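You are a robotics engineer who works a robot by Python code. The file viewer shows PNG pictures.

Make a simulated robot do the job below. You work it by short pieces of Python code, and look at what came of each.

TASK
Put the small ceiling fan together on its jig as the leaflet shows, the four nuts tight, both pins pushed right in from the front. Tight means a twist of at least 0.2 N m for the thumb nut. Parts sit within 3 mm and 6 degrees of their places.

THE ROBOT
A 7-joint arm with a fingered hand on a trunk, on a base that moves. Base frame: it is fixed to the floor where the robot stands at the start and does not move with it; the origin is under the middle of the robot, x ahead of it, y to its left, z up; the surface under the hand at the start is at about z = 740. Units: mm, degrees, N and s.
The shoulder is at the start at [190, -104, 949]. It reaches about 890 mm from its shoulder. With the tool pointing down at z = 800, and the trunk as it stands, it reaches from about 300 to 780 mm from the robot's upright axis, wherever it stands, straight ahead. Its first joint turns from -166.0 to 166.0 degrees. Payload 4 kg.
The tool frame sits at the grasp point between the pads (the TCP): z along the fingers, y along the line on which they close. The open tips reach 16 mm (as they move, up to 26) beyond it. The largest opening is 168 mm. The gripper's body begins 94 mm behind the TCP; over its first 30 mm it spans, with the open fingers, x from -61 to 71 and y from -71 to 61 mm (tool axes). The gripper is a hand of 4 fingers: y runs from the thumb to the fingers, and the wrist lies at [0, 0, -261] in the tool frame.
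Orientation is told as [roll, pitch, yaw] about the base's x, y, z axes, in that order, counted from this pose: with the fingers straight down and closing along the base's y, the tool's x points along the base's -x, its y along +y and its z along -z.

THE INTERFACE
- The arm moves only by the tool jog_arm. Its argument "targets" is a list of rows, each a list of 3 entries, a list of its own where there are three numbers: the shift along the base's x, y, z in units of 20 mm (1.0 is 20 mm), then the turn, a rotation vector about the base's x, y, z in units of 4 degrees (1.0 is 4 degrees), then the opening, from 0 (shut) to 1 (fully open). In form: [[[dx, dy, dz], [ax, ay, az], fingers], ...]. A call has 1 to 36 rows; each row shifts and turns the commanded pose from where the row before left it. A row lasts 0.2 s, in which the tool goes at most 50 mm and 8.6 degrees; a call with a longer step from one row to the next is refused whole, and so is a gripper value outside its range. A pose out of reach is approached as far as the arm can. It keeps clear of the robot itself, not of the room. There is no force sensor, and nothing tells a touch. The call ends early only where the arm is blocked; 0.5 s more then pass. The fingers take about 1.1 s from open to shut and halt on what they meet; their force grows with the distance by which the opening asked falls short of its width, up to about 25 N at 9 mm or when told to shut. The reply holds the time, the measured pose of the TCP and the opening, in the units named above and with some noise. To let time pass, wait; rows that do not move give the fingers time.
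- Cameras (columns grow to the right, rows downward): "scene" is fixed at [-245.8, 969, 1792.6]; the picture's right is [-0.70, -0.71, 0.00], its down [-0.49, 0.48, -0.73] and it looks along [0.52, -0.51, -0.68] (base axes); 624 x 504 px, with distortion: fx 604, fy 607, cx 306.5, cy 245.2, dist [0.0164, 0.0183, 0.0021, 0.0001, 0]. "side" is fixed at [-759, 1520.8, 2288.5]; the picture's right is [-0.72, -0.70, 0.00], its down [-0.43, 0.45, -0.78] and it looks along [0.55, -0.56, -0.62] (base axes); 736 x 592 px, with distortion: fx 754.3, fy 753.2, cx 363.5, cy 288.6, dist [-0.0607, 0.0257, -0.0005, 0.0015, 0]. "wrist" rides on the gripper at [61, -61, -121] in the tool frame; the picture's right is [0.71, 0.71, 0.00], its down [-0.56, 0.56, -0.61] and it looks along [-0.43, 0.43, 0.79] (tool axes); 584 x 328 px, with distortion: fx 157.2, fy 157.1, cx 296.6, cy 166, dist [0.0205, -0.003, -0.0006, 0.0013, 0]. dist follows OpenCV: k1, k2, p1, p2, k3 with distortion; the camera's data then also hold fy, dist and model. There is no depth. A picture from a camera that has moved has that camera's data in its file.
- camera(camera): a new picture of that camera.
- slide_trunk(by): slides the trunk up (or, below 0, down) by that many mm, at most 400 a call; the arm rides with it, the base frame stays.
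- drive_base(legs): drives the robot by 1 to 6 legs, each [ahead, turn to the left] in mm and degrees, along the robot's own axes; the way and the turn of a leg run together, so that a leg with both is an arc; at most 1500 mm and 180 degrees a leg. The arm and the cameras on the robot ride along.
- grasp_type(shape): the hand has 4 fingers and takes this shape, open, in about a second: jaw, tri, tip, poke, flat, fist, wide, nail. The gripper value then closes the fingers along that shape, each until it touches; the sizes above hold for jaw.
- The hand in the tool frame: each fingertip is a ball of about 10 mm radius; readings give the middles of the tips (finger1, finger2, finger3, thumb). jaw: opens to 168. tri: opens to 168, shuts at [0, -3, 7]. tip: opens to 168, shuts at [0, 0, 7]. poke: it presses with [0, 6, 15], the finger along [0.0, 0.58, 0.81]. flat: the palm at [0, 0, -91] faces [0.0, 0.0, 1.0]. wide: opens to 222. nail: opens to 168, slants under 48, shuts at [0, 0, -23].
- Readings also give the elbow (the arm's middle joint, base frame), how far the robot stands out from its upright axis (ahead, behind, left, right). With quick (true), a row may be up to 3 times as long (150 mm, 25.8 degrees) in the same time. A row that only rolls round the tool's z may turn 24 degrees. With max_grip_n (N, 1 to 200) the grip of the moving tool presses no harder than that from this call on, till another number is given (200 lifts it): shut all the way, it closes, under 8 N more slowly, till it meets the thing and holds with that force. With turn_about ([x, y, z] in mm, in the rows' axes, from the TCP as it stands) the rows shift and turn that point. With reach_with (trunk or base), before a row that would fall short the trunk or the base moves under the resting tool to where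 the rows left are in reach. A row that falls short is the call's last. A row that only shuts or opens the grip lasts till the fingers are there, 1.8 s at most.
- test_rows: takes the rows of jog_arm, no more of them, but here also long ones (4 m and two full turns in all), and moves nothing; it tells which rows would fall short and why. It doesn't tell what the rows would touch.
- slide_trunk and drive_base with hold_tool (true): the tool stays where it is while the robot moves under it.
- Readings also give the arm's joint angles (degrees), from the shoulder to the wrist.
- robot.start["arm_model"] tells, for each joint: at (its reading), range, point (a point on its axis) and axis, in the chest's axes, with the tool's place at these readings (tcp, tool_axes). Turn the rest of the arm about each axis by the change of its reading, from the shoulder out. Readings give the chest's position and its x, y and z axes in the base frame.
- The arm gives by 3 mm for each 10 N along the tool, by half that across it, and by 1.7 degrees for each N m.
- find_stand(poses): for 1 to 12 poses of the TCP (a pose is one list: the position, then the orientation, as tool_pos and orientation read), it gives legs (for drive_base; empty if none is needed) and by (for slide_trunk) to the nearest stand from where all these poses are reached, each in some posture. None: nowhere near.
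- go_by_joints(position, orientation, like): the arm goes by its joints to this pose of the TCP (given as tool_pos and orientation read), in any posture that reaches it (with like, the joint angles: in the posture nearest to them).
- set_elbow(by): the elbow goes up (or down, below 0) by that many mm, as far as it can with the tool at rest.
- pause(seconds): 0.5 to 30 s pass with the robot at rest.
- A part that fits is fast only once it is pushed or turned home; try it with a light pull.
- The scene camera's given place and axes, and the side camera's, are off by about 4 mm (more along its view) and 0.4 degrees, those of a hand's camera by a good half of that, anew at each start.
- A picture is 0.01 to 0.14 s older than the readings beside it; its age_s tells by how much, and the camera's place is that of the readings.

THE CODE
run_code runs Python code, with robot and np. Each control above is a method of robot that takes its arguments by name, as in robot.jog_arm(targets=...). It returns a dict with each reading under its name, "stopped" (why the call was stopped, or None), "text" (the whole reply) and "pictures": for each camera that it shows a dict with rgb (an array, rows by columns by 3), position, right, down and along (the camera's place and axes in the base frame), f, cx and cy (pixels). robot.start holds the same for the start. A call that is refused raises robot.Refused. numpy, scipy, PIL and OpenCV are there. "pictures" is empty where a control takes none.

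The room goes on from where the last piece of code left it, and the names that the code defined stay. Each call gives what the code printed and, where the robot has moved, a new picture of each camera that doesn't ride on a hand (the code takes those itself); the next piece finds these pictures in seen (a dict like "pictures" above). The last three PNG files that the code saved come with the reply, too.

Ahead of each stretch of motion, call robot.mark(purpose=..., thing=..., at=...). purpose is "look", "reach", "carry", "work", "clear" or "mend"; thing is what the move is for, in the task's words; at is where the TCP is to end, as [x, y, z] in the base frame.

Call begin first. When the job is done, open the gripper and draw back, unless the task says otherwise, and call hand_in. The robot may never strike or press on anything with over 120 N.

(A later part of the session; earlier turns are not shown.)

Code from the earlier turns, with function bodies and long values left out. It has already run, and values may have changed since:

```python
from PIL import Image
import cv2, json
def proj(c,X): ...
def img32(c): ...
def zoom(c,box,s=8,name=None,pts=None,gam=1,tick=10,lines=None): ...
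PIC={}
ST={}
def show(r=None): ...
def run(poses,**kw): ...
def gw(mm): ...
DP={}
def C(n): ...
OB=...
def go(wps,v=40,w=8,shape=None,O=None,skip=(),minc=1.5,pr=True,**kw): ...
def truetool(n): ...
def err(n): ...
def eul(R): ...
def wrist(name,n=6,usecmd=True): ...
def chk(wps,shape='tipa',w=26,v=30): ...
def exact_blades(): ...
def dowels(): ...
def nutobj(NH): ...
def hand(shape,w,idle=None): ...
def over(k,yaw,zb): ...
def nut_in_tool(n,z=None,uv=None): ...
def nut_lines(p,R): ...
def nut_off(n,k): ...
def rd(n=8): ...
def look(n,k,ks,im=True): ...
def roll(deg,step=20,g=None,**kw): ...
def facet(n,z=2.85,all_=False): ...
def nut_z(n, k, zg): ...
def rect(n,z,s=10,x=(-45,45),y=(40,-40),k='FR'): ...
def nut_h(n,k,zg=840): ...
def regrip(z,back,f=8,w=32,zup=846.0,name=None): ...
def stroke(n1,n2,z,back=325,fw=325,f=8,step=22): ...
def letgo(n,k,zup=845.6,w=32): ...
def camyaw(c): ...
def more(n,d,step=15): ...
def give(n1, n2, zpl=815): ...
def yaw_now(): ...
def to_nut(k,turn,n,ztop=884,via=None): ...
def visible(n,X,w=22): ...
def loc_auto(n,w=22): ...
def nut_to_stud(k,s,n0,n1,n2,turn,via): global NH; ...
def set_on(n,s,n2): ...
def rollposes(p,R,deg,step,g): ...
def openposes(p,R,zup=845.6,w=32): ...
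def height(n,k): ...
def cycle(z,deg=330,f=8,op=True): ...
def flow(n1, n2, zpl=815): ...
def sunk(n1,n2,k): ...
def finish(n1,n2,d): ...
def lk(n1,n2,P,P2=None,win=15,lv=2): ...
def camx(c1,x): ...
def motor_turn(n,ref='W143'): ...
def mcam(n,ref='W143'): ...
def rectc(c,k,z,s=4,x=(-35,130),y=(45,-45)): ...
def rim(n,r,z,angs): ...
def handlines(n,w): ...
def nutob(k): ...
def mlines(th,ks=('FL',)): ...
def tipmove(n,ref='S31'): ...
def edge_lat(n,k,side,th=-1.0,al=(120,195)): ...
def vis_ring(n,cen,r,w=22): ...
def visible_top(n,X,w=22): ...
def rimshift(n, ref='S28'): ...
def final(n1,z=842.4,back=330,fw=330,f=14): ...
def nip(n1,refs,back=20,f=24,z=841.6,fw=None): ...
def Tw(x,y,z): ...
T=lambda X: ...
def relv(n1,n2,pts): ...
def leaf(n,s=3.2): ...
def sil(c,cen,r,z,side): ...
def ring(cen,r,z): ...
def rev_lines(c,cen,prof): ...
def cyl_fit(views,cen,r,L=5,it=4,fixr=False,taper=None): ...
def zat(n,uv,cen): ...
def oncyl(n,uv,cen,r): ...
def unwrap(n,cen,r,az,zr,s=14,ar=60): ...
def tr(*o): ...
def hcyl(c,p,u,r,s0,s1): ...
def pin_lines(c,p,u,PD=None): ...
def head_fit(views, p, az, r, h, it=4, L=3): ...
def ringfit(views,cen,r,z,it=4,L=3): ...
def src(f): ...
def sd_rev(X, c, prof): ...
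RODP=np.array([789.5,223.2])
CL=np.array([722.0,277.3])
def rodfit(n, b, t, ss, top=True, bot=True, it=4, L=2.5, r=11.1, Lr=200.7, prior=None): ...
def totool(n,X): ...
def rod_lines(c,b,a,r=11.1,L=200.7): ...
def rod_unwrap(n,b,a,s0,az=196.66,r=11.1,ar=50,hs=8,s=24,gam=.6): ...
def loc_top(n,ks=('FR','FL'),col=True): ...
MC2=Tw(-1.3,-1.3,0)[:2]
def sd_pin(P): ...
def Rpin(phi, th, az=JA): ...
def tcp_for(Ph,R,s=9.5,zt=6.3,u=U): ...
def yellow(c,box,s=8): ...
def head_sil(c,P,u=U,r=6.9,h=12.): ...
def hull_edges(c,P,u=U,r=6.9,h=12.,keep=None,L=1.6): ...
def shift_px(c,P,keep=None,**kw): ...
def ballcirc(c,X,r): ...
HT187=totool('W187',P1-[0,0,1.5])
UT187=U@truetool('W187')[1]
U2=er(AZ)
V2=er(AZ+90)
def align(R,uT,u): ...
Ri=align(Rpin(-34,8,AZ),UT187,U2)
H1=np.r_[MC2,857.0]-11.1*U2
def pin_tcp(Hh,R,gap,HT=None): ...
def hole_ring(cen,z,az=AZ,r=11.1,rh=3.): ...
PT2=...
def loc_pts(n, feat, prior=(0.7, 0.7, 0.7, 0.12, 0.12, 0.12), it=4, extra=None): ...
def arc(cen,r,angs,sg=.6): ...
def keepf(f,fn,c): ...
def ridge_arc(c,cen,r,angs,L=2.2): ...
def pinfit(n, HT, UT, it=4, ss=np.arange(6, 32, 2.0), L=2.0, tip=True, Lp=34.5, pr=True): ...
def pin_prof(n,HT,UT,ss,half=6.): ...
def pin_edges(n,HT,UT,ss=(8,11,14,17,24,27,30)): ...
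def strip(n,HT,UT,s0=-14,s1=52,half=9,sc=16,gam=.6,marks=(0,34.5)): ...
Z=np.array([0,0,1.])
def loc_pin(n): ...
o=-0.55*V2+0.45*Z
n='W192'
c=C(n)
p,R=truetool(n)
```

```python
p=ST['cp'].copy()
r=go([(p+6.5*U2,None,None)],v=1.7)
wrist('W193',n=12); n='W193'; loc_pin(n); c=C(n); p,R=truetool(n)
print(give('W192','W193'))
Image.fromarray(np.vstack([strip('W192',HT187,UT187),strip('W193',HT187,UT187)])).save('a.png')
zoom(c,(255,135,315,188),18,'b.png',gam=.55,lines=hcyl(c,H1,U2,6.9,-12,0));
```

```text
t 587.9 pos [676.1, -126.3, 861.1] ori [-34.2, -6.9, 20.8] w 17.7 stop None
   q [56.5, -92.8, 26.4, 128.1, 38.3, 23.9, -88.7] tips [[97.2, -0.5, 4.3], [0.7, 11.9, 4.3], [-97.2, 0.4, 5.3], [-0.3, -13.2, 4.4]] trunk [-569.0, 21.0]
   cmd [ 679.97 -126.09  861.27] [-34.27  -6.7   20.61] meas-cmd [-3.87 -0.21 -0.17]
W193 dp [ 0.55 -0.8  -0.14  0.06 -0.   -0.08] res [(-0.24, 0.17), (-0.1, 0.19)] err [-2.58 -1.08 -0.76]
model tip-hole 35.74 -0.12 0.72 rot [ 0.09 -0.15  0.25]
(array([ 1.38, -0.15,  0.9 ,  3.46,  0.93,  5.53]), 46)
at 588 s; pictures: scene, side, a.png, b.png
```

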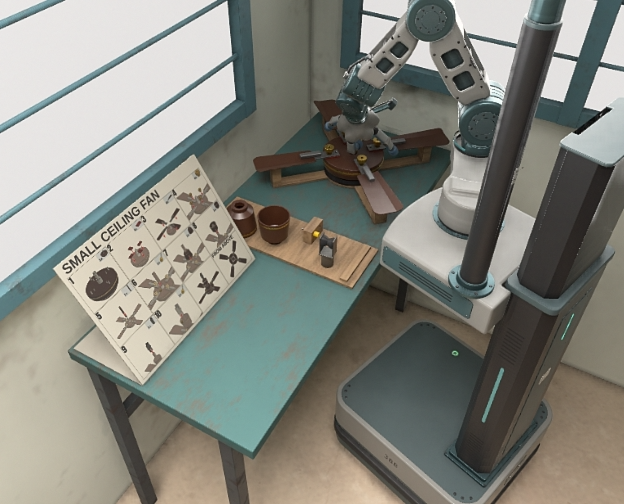

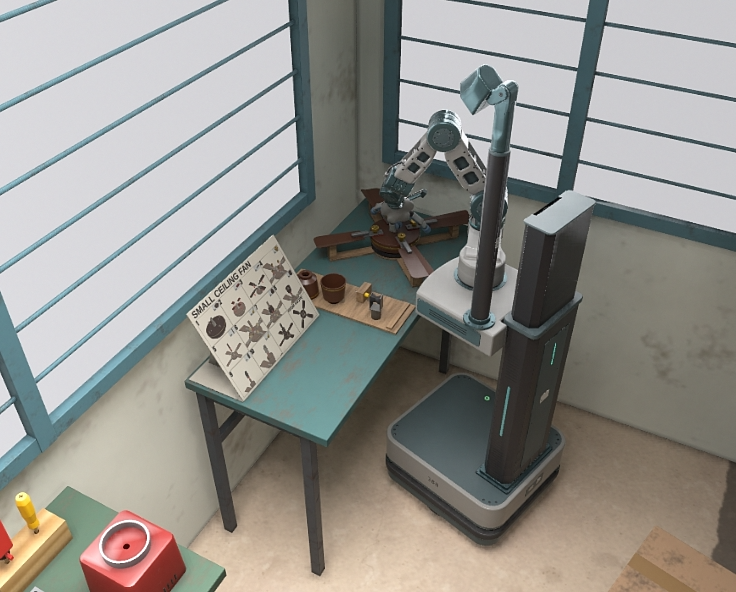

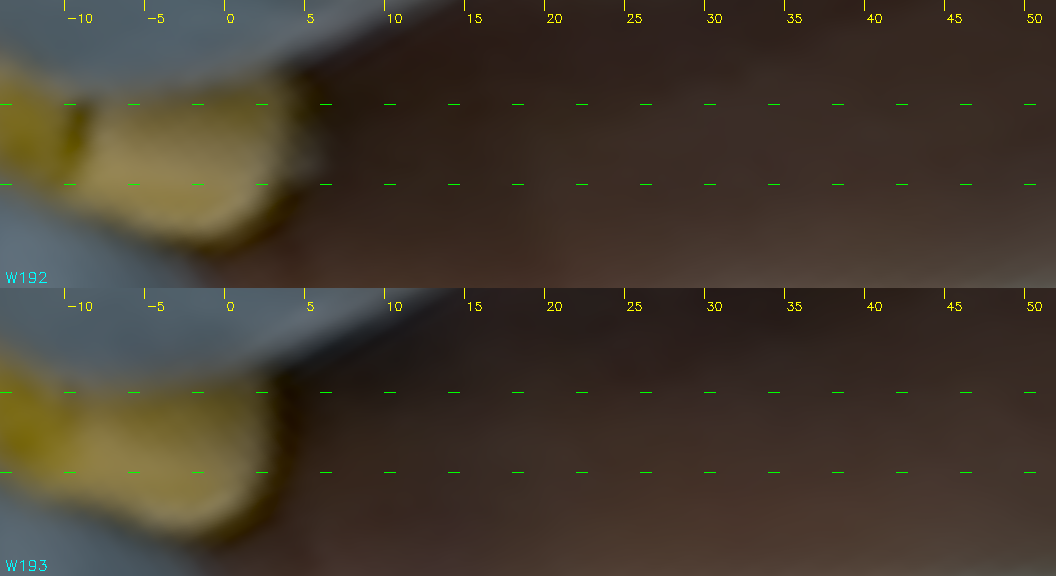

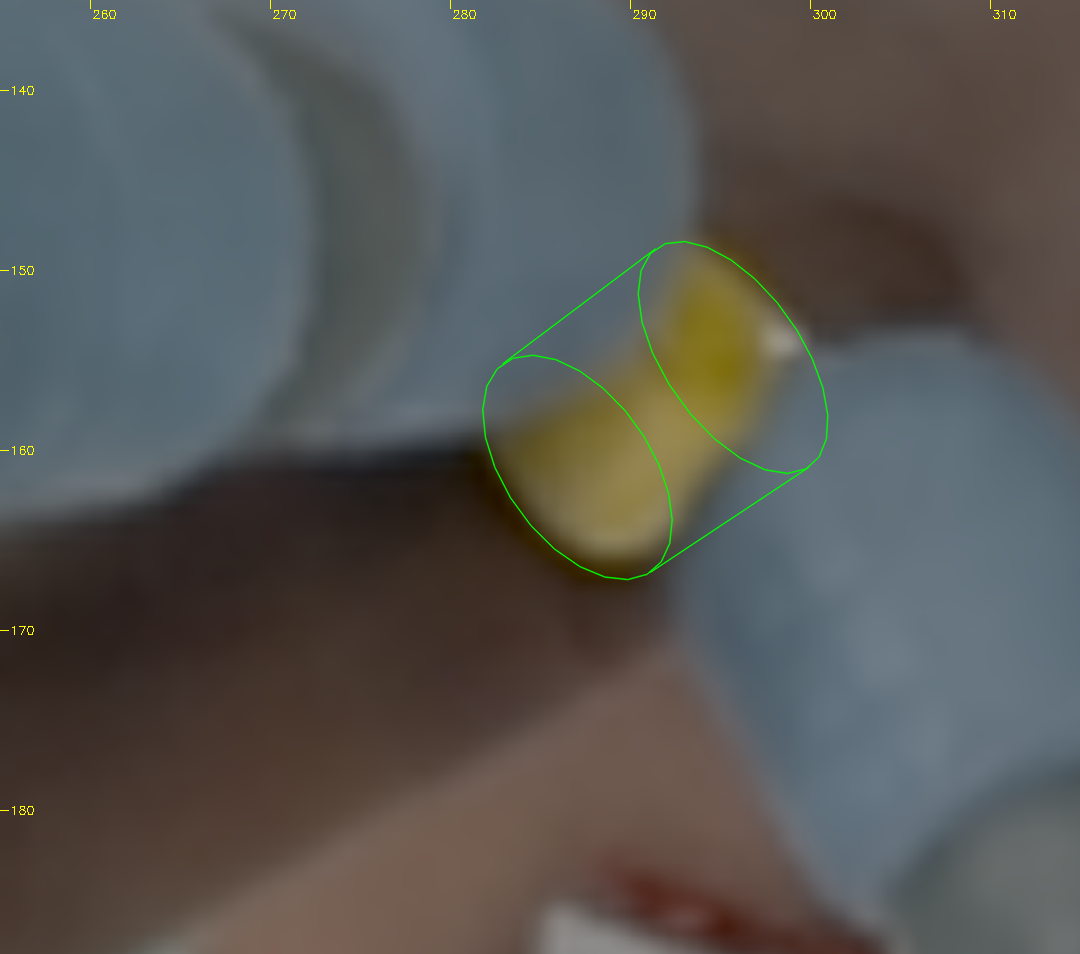

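```python
p=ST['cp'].copy()
r=go([(p-5.0*U2,None,None)],v=1.7)
wrist('W194',n=12); n='W194'; loc_pin(n); c=C(n); p,R=truetool(n)
Image.fromarray(np.vstack([strip('W192',HT187,UT187),strip('W193',HT187,UT187),strip('W194',HT187,UT187)])).save('a.png')
zoom(c,(255,135,315,188),18,'b.png',gam=.55,lines=hcyl(c,H1,U2,6.9,-12,0));
```

```text
t 588.8 pos [674.9, -128.0, 862.3] ori [-34.2, -7.0, 20.7] w 17.7 stop None
   q [56.7, -93.4, 25.9, 129.1, 38.3, 23.6, -88.1] tips [[97.2, -0.5, 4.3], [0.7, 11.9, 4.3], [-97.2, 0.4, 5.3], [-0.3, -13.2, 4.4]] trunk [-569.0, 21.0]
   cmd [ 675.17 -127.48  861.27] [-34.27  -6.7   20.61] meas-cmd [-0.27 -0.52  1.03]
W194 dp [-0.06 -0.81 -0.38  0.07 -0.06 -0.09] res [(-0.24, 0.18), (-0.11, 0.17)] err [-0.57 -0.38 -0.5 ]
model tip-hole 32.86 -0.04 1.03 rot [ 0.05 -0.23  0.22]
at 589 s; pictures: scene, side, a.png, b.png
```

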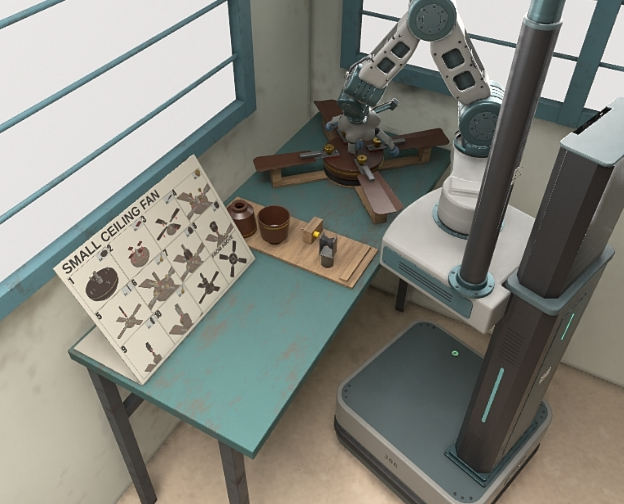

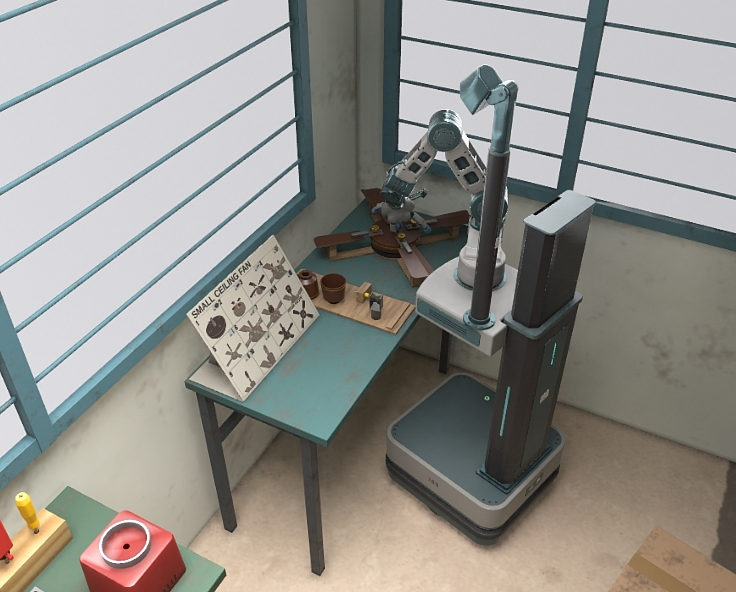

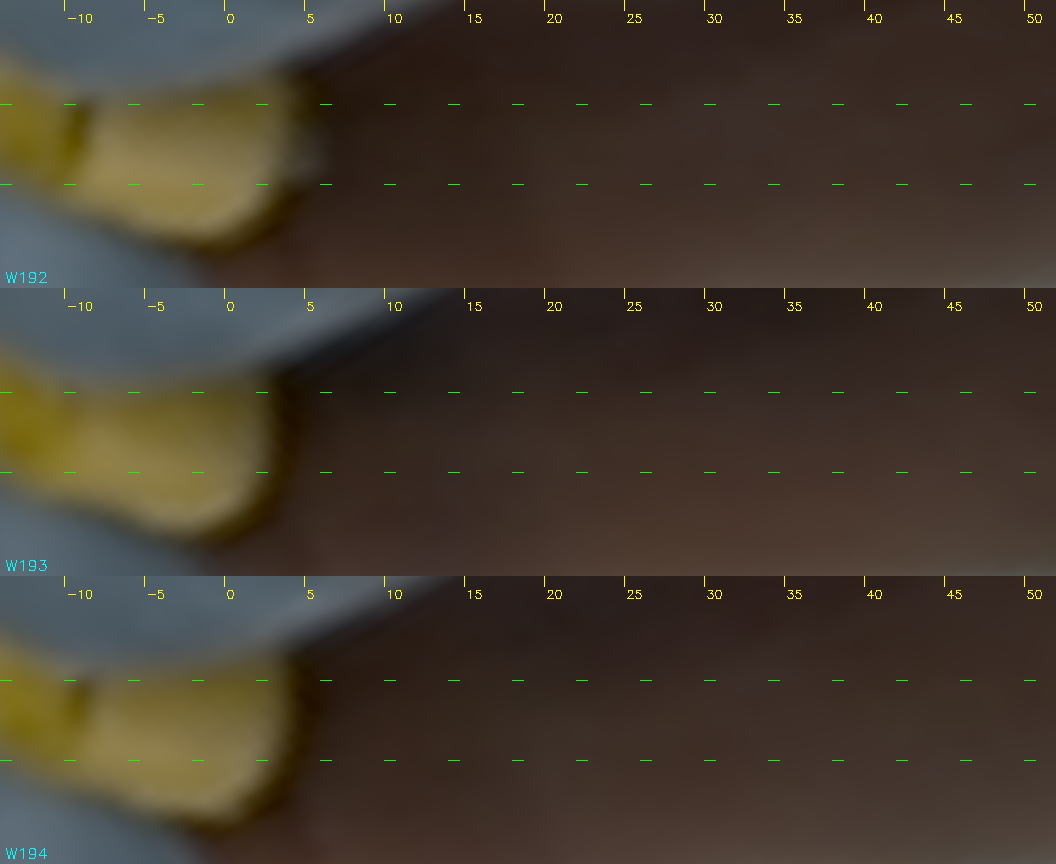

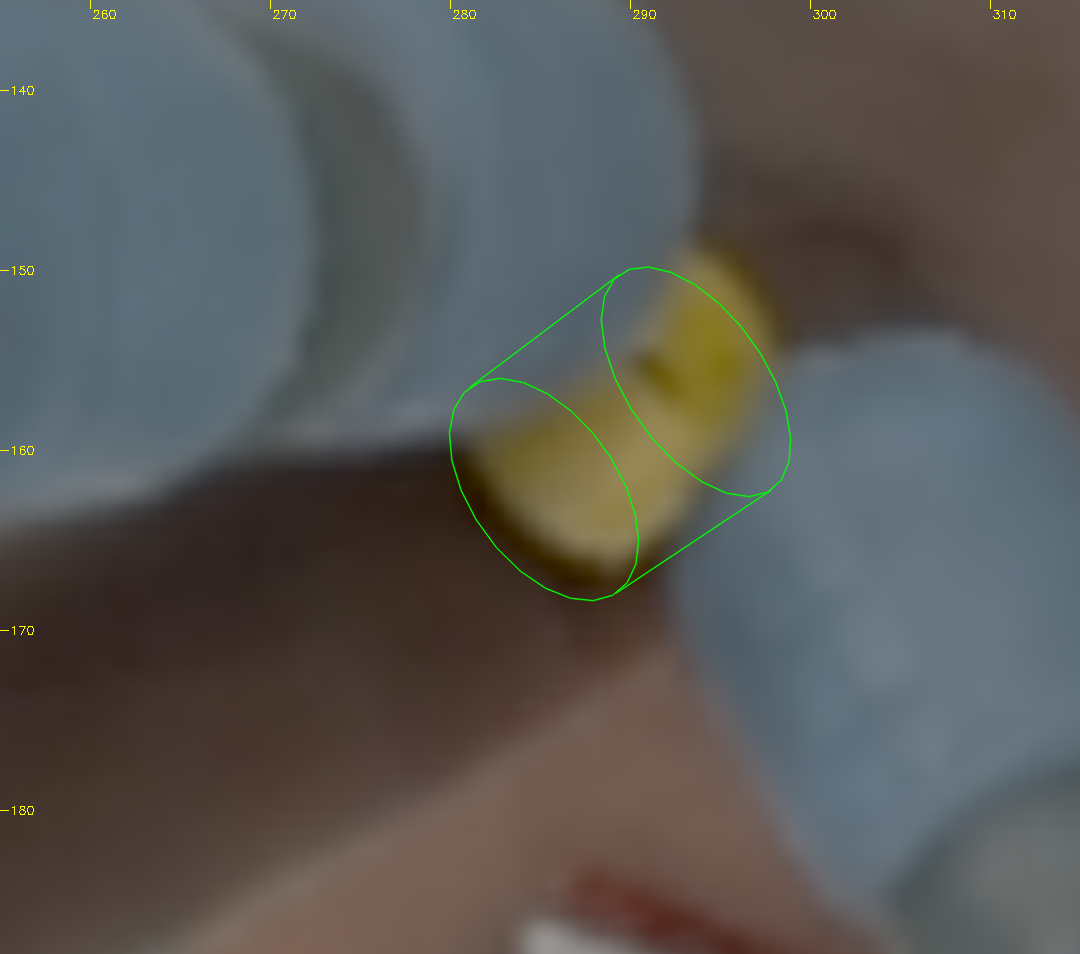

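```python
p=ST['cp'].copy()
r=go([(p-1.4*U2,None,None)],v=1.0)
wrist('W195',n=12); n='W195'; loc_pin(n); c=C(n); p,R=truetool(n)
def wstrip(n,s0=-16,s1=14,half=10,sc=26,gam=.6,P=None,u=None):
    # world-fixed strip along the hole's axis
    c=C(n); P=H1 if P is None else P; u=U2 if u is None else u; d=c['position']-P; d=d-(d@u)*u; d/=np.linalg.norm(d); e=np.cross(u,d)
    if e@V2<0: e=-e
    S,Tt=np.meshgrid(np.arange(s0,s1,1/sc),np.arange(-half,half,1/sc)); uv=proj(c,P+S[...,None]*u+Tt[...,None]*e).astype(np.float32); im=cv2.remap(img32(c),uv[...,0],uv[...,1],cv2.INTER_CUBIC)
    y=((im[...,0]+im[...,1])/2-im[...,2]); pr=y[int((half-1)*sc):int((half+2)*sc)].mean(0); s=S[0]; m=(s>-5); a=pr[(s>-5)&(s<-3.5)].mean(); b=pr[s>9].mean(); edge=-5+np.clip((pr[m&(s<9)]-b)/(a-b),0,1).sum()/sc
    im=(255*(np.clip(im,0,255)/255)**gam).astype(np.uint8).copy()
    for k in range(-15,int(s1),5): x=int((k-s0)*sc); cv2.line(im,(x,0),(x,im.shape[0]),(255,255,0),1); cv2.putText(im,str(k),(x+2,22),0,.4,(255,255,0),1)
    cv2.putText(im,n+' %.2f'%edge,(5,im.shape[0]-6),0,.6,(0,255,255),1); print(n,'head edge',round(edge,2),'err u',round(err(n)@u,2)); return im
I=[wstrip(m) for m in ['W192','W193','W194','W195']]
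Image.fromarray(np.vstack([np.hstack(I[:2]),np.hstack(I[2:])])).save('a.png')
```

```text
t 589.7 pos [672.5, -127.5, 862.0] ori [-34.2, -7.0, 20.7] w 17.7 stop None
   q [56.9, -93.7, 25.7, 129.4, 38.2, 23.4, -87.9] tips [[97.2, -0.5, 4.3], [0.7, 11.9, 4.3], [-97.2, 0.4, 5.3], [-0.3, -13.2, 4.4]] trunk [-569.0, 21.0]
   cmd [ 673.83 -127.86  861.27] [-34.27  -6.7   20.61] meas-cmd [-1.33  0.36  0.73]
W195 dp [-0.13 -0.89 -0.47  0.07 -0.07 -0.07] res [(-0.24, 0.18), (-0.12, 0.17)] err [-1.09 -0.64 -0.56]
model tip-hole 30.89 -0.15 0.92 rot [ 0.09 -0.16  0.21]
W192 head edge -0.86 err u -1.25
W193 head edge 2.2 err u -2.78
W194 head edge 1.37 err u -0.66
W195 head edge -0.38 err u -1.23
at 590 s; pictures: scene, side, a.png
```

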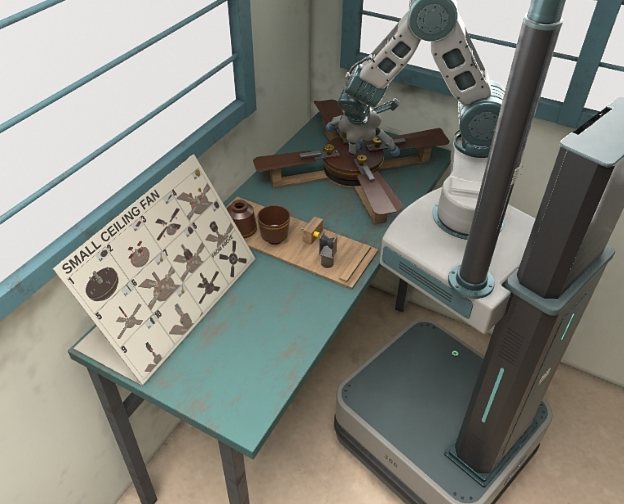

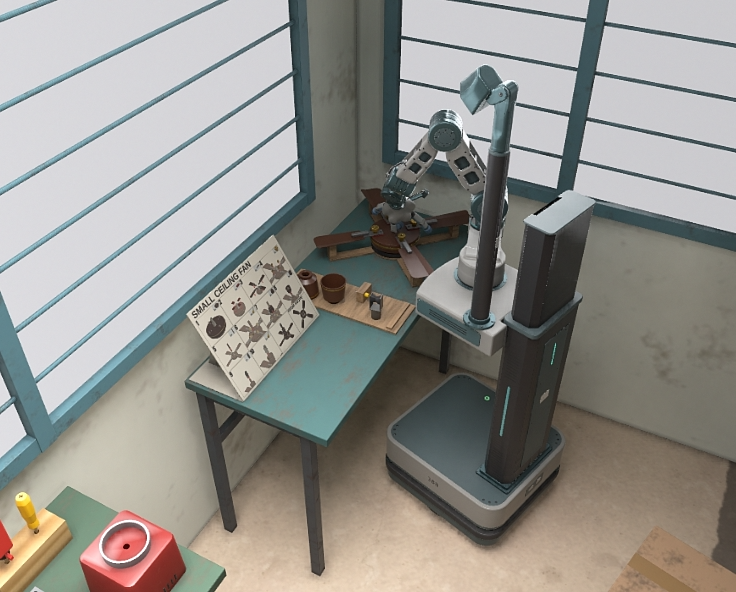

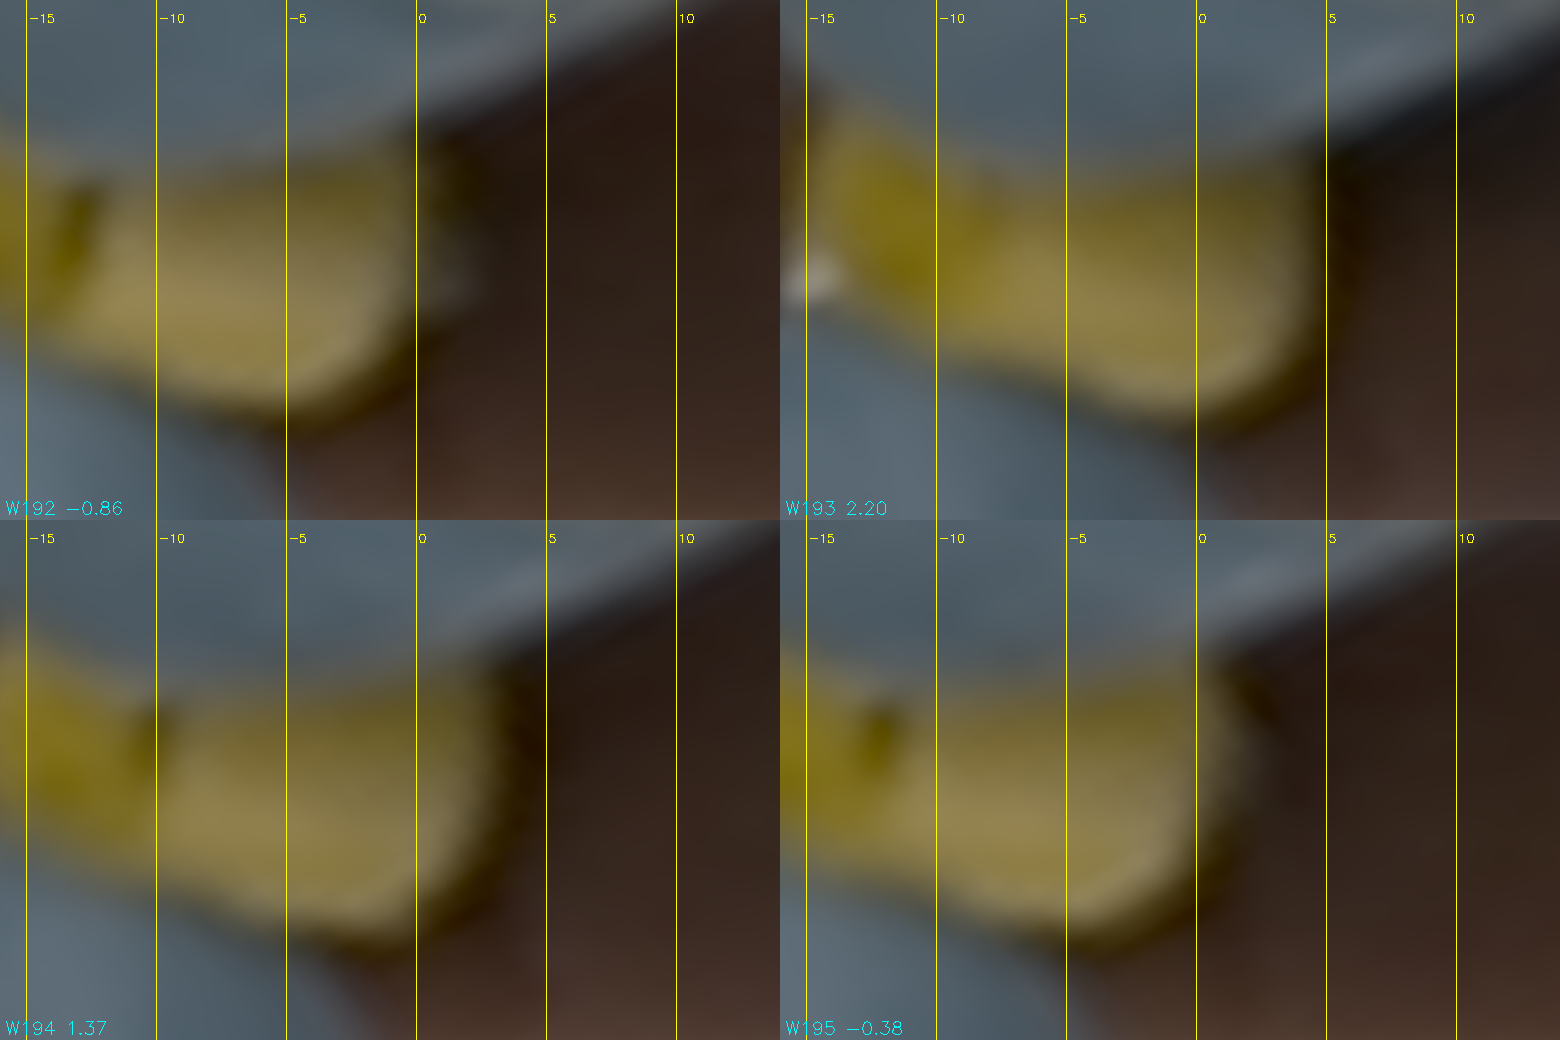

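```python
p=ST['cp'].copy(); p193=PIC['W193']['cmd'][0]; print(p193)
r=go([(p193-2*U2-.5*Z,None,None),(p193+2.0*U2-.7*Z,None,None)],v=[2.2,1.4],max_grip_n=16)
wrist('W196',n=12); n='W196'; loc_pin(n)
I=[wstrip(m) for m in ['W193','W196']]
Image.fromarray(np.hstack(I)).save('a.png')
```

```text
[ 679.97 -126.09  861.27]
t 591.1 pos [679.1, -126.5, 861.8] ori [-34.2, -6.6, 20.7] w 17.7 stop None
   q [56.0, -92.4, 26.4, 128.0, 38.4, 24.1, -88.8] tips [[97.2, -0.5, 4.3], [0.7, 11.9, 4.3], [-97.2, 0.4, 5.3], [0.4, -12.0, 3.8]] trunk [-569.0, 21.0]
   cmd [ 681.9  -125.53  860.57] [-34.27  -6.7   20.61] meas-cmd [-2.8  -0.97  1.23]
W196 dp [-0.38 -0.79 -0.41  0.04 -0.07 -0.05] res [(-0.26, 0.2), (-0.08, 0.16)] err [-3.98 -1.2   0.28]
model tip-hole 36.34 0.04 0.83 rot [0.01 0.13 0.11]
W193 head edge 2.2 err u -2.78
W196 head edge 2.72 err u -4.16
at 591 s; pictures: scene, side, a.png
```

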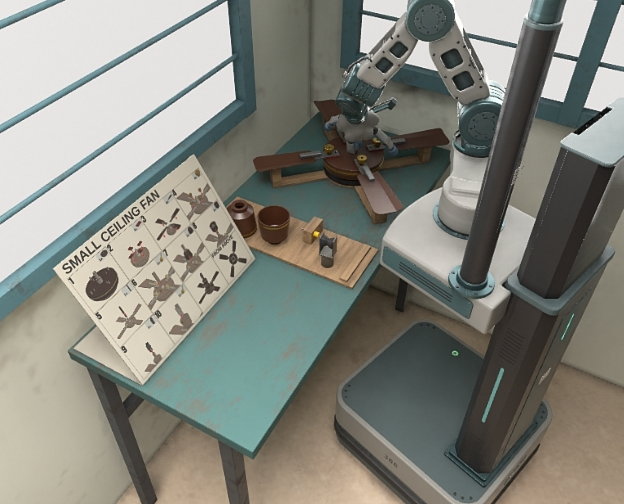

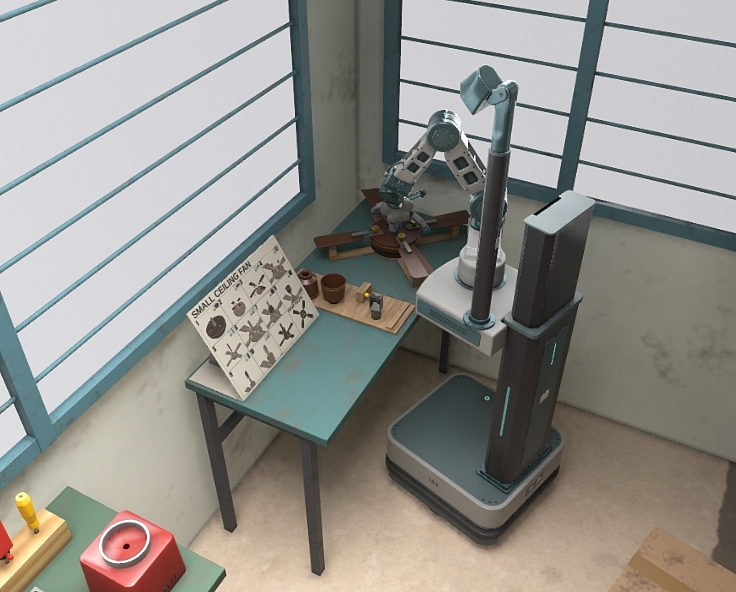

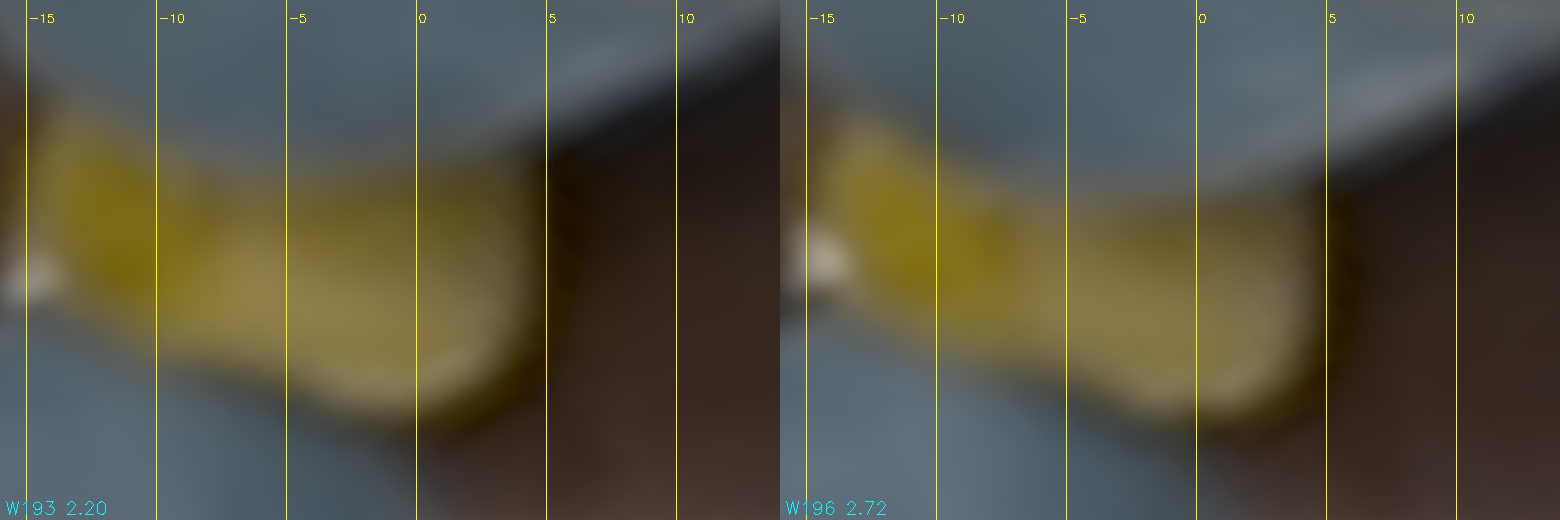

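```python
p194=PIC['W194']['cmd'][0]
r=go([(p194-.6*Z,None,None)],v=2.2)
wrist('W197',n=12); n='W197'; loc_pin(n)
I=[wstrip(m) for m in ['W196','W197','W194','W195']]
Image.fromarray(np.vstack([np.hstack(I[:2]),np.hstack(I[2:])])).save('a.png')
```

```text
t 592.3 pos [674.5, -127.6, 861.8] ori [-34.2, -7.2, 20.7] w 17.7 stop None
   q [56.5, -93.1, 25.9, 129.3, 38.2, 23.3, -88.0] tips [[97.2, -0.5, 4.3], [0.7, 11.9, 4.3], [-97.2, 0.4, 5.3], [0.4, -12.0, 3.8]] trunk [-569.0, 21.0]
   cmd [ 675.17 -127.48  860.67] [-34.27  -6.7   20.61] meas-cmd [-0.67 -0.12  1.13]
W197 dp [-0.12 -0.77 -0.77  0.08 -0.09 -0.08] res [(-0.21, 0.17), (-0.11, 0.19)] err [-0.71 -0.73 -0.43]
model tip-hole 32.64 -0.32 0.51 rot [ 0.09 -0.23  0.23]
W196 head edge 2.72 err u -4.16
W197 head edge 1.24 err u -0.88
W194 head edge 1.37 err u -0.66
W195 head edge -0.38 err u -1.23
at 592 s; pictures: scene, side, a.png
```

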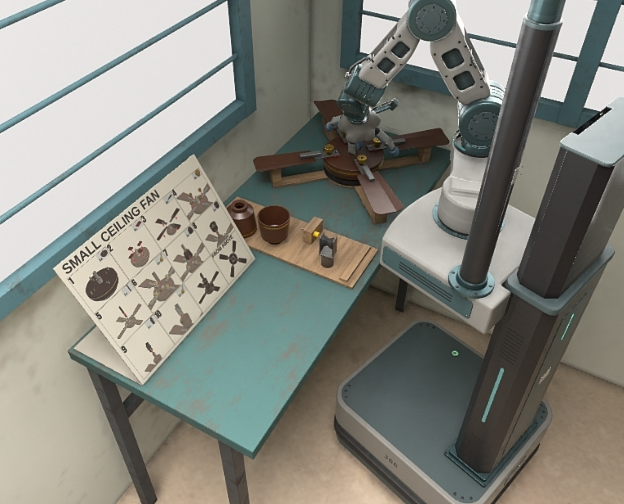

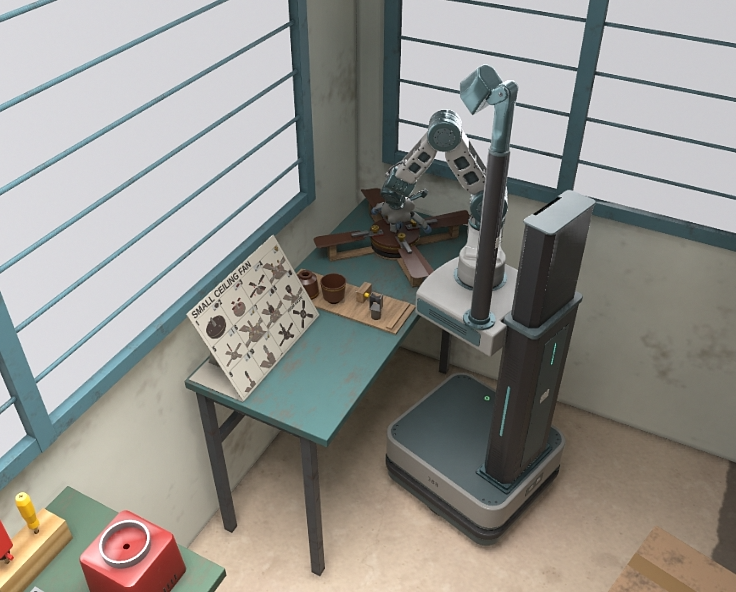

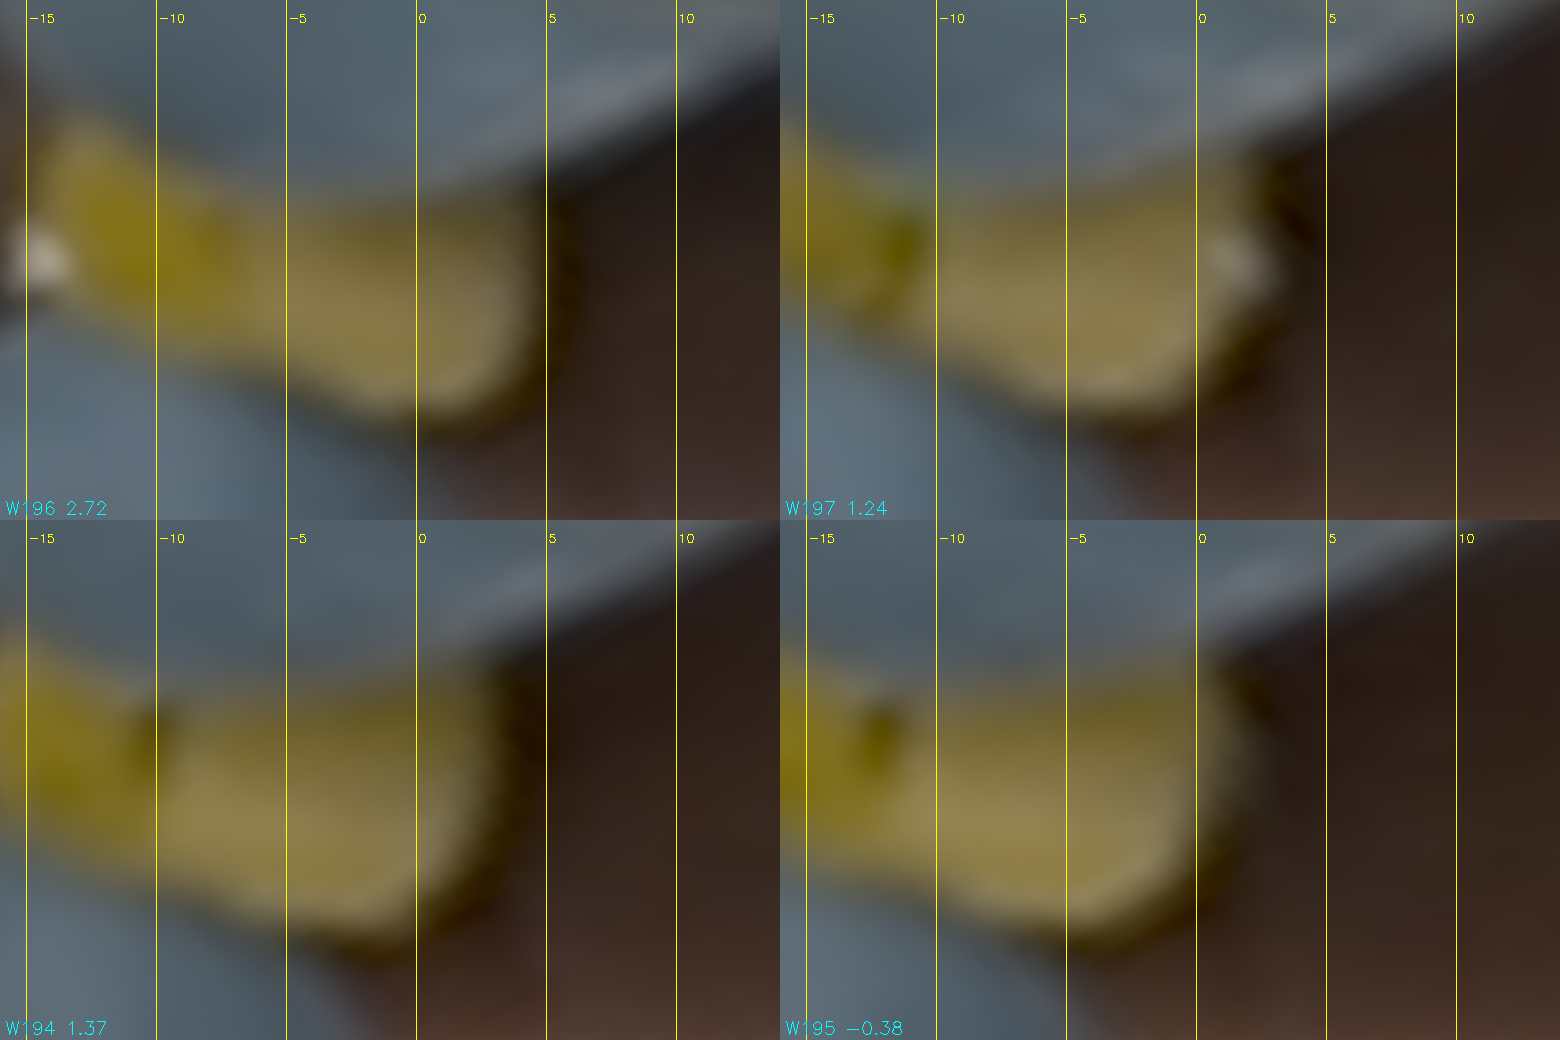

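```python
R=ST['cR'].copy(); ph=p193-0.3*U2-.7*Z
r=go([(ph,None,None)],v=1.8,max_grip_n=12)
robot.mark(purpose='clear',thing='first yellow pin',at=[float(x) for x in ph-70*R[:,2]-8*U2])
ST['tobj']=None; ST['held']=None
def sd_pin2(P,u):
    def f(X):
        d=X-P; s=d@u; rr=np.linalg.norm(d-s[:,None]*u,axis=1); o=[]
        for r_,s0,s1 in ((6.9,-12,0),(2.5,0,34.5)):
            q=np.c_[rr-r_,np.abs(s-(s0+s1)/2)-(s1-s0)/2]; o.append(np.linalg.norm(np.maximum(q,0),axis=1)+np.minimum(q.max(1),0))
        return np.minimum(*o)
    return f
OB['pin1']=sd_pin2(H1,U2)
r=run([(ph,R,gw(22)),(ph-1.5*U2,R,gw(30))]); show()
wp=[(ph-3*U2-10*R[:,2],None,gw(32)),(ph-8*U2-70*R[:,2],None,gw(40))]
print(chk(wp,'tipa',30,v=[8,20]))
r=go(wp,v=[8,20])
wrist('W198',n=12); n='W198'; c=C(n)
zoom(c,(220,90,340,200),9,'a.png',gam=.6,lines=pin_lines(c,H1,U2)+[ring(MC2,13,834.4)])
zoom(c,(220,90,340,200),9,'b.png',gam=.6);
```

```text
t 593.5 pos [676.6, -127.5, 860.8] ori [-34.2, -6.8, 20.6] w 17.3 stop None
   q [56.0, -92.5, 26.4, 128.5, 38.3, 23.6, -88.3] tips [[97.2, -0.5, 4.3], [0.7, 11.9, 4.3], [-97.2, 0.4, 5.3], [-0.2, -13.6, 3.0]] trunk [-569.0, 21.0]
   cmd [ 679.69 -126.17  860.57] [-34.27  -6.7   20.61] meas-cmd [-3.09 -1.33  0.23]
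t 594.9 pos [677.0, -127.9, 860.5] ori [-34.2, -6.9, 20.6] w 29.9 stop None
   q [56.1, -92.5, 26.3, 128.7, 38.2, 23.4, -88.3] tips [[119.8, 0.7, -9.7], [0.0, 22.7, 6.2], [-118.6, 0.5, -9.1], [-0.5, -23.6, 6.4]] trunk [-569.0, 21.0]
   cmd [ 678.24 -126.59  860.57] [-34.27  -6.7   20.61] meas-cmd [-1.24 -1.31 -0.07]
[('rod', 5.4), ('collar', 6.2), ('pin1', 8.0), ('shaft', 10.2), ('nFL', 28.8)]
t 596.5 pos [649.6, -94.9, 919.3] ori [-34.1, -7.1, 20.8] w 39.5 stop None
   q [52.6, -98.6, 13.6, 131.9, 42.9, 36.0, -88.1] tips [[124.5, 0.1, -13.4], [-0.3, 29.2, 6.7], [-124.0, 0.5, -12.4], [0.3, -29.2, 7.4]] trunk [-569.0, 21.0]
   cmd [651.81 -93.88 918.03] [-34.27  -6.7   20.61] meas-cmd [-2.21 -1.02  1.27]
at 597 s; pictures: scene, side, a.png, b.png
```

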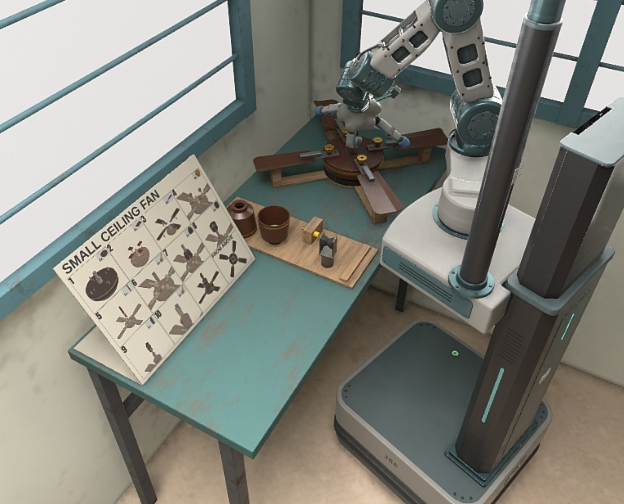

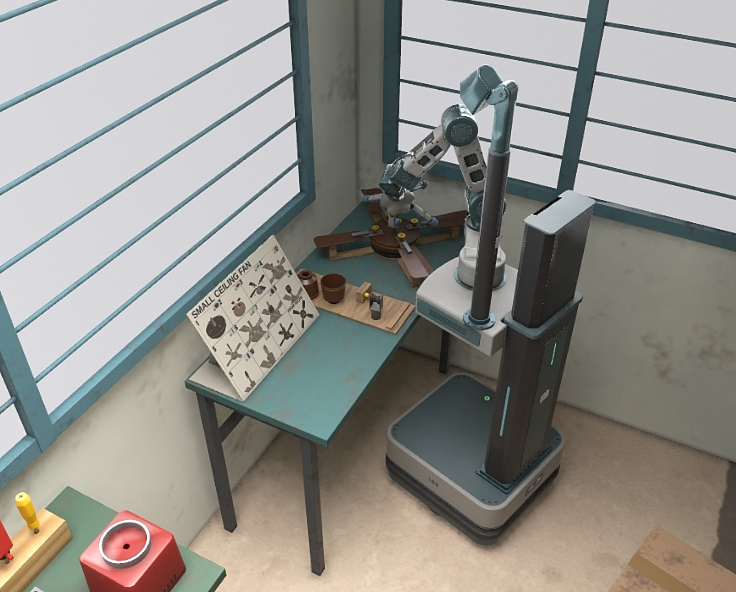

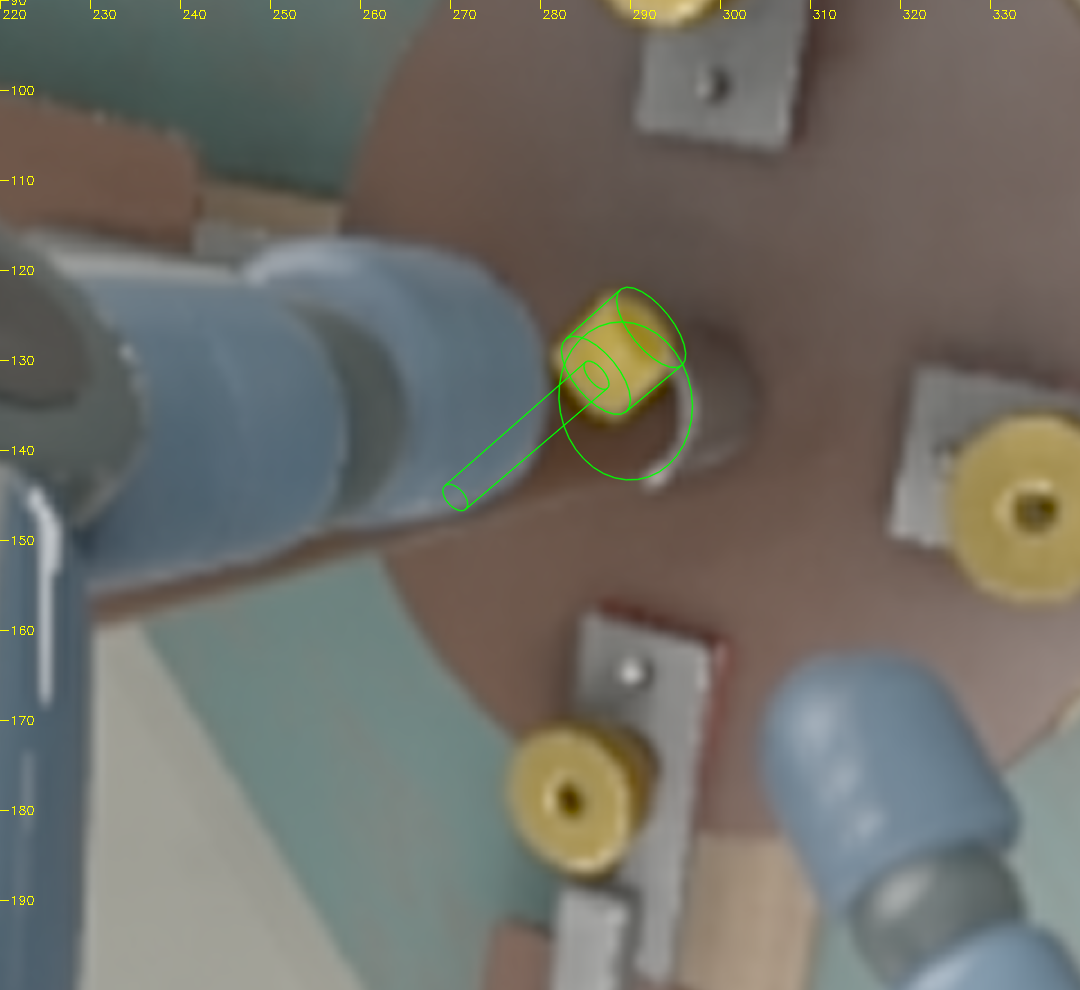

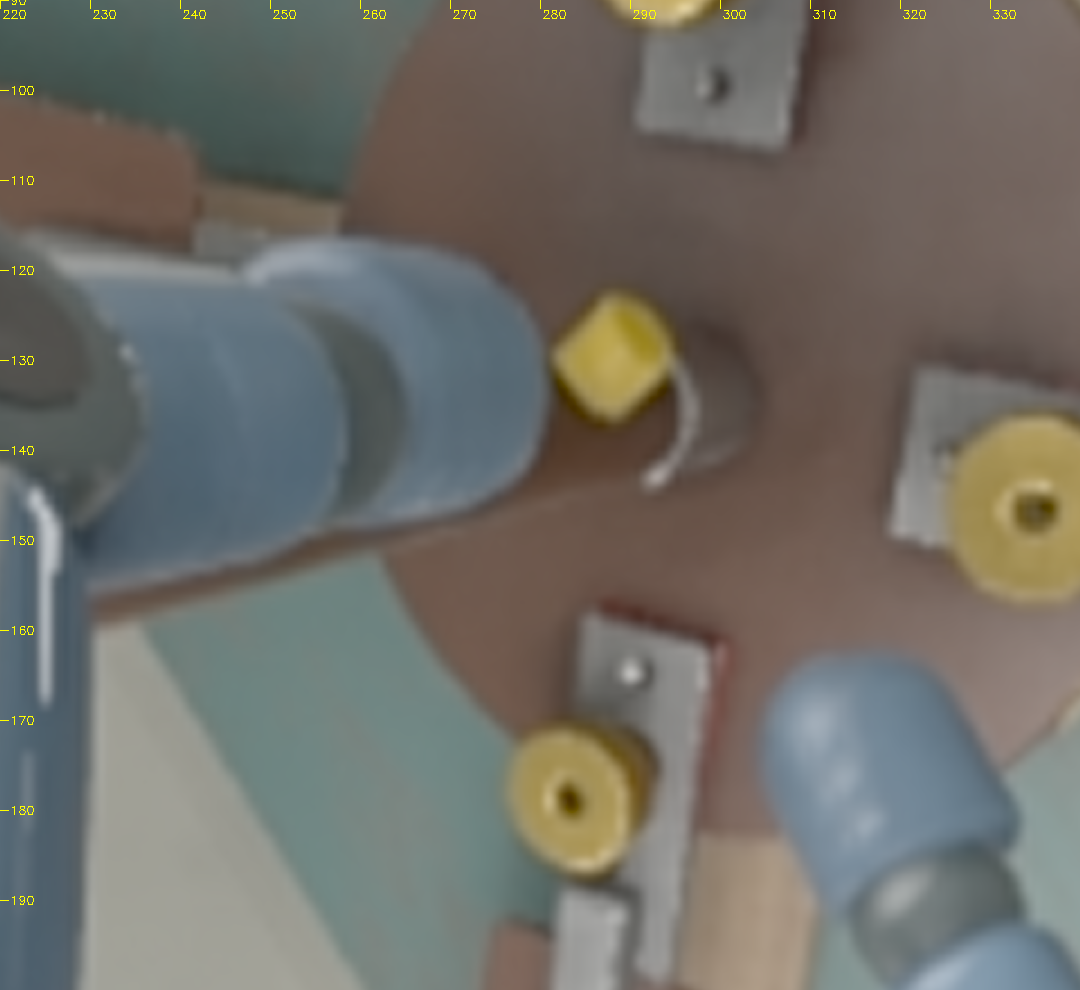

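```python
show()
n='W198'; DP.pop(n,None); c=C(n)
F=[keepf(arc(PT2['NFR'],13,np.arange(0,360,12)),lambda u:(u[:,1]>3),c),arc(PT2['NBL'],13,np.arange(0,360,12)),arc(PT2['NFL'],13,np.arange(0,360,12))]
loc_pts(n,F); c=C(n)
sp=shift_px(c,H1,u=U2); print('head shift px',sp,'u px/mm',proj(c,H1+U2)-proj(c,H1))
A=zoom(c,(274,115,310,150),16,None,gam=.6,lines=hcyl(c,H1,U2,6.9,-12,0)+[ring(MC2,13,834.4)])
PROF=[(39,749),(35,810),(21,818),(21,826.5),(12,826.5)]
c=C('W179'); B=zoom(c,(385,115,475,175),10,None,gam=.7,lines=rev_lines(c,CL,PROF)+rev_lines(c,RODP,[(7.5,749),(7.5,775)]))
Image.fromarray(np.hstack([A,B[:A.shape[0]]])).save('a.png')
c=C('W177'); zoom(c,(300,20,400,130),9,'b.png',gam=.7,lines=rev_lines(c,CL,PROF))
c=C('W184'); zoom(c,(225,155,320,235),11,'c.png',gam=.7,lines=rev_lines(c,CL,PROF));
```

```text
t 596.5 pos [649.6, -94.9, 919.3] ori [-34.1, -7.1, 20.8] w 39.5 stop None
   q [52.6, -98.6, 13.6, 131.9, 42.9, 36.0, -88.1] tips [[124.5, 0.1, -13.4], [-0.3, 29.2, 6.7], [-124.0, 0.5, -12.4], [0.3, -29.2, 7.4]] trunk [-569.0, 21.0]
   cmd [651.81 -93.88 918.03] [-34.27  -6.7   20.61] meas-cmd [-2.21 -1.02  1.27]
W198 dp [-0.22 -0.86 -0.8   0.11 -0.08 -0.07] res [(-0.21, 0.15), (-0.2, 0.16), (-0.17, 0.22)] err [-1.5  -1.1  -0.57]
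head shift px (array([-0.44, -0.39, -0.34]), 36, np.float64(0.13)) u px/mm [-0.5   0.43]
at 597 s; pictures: a.png, b.png, c.png
```

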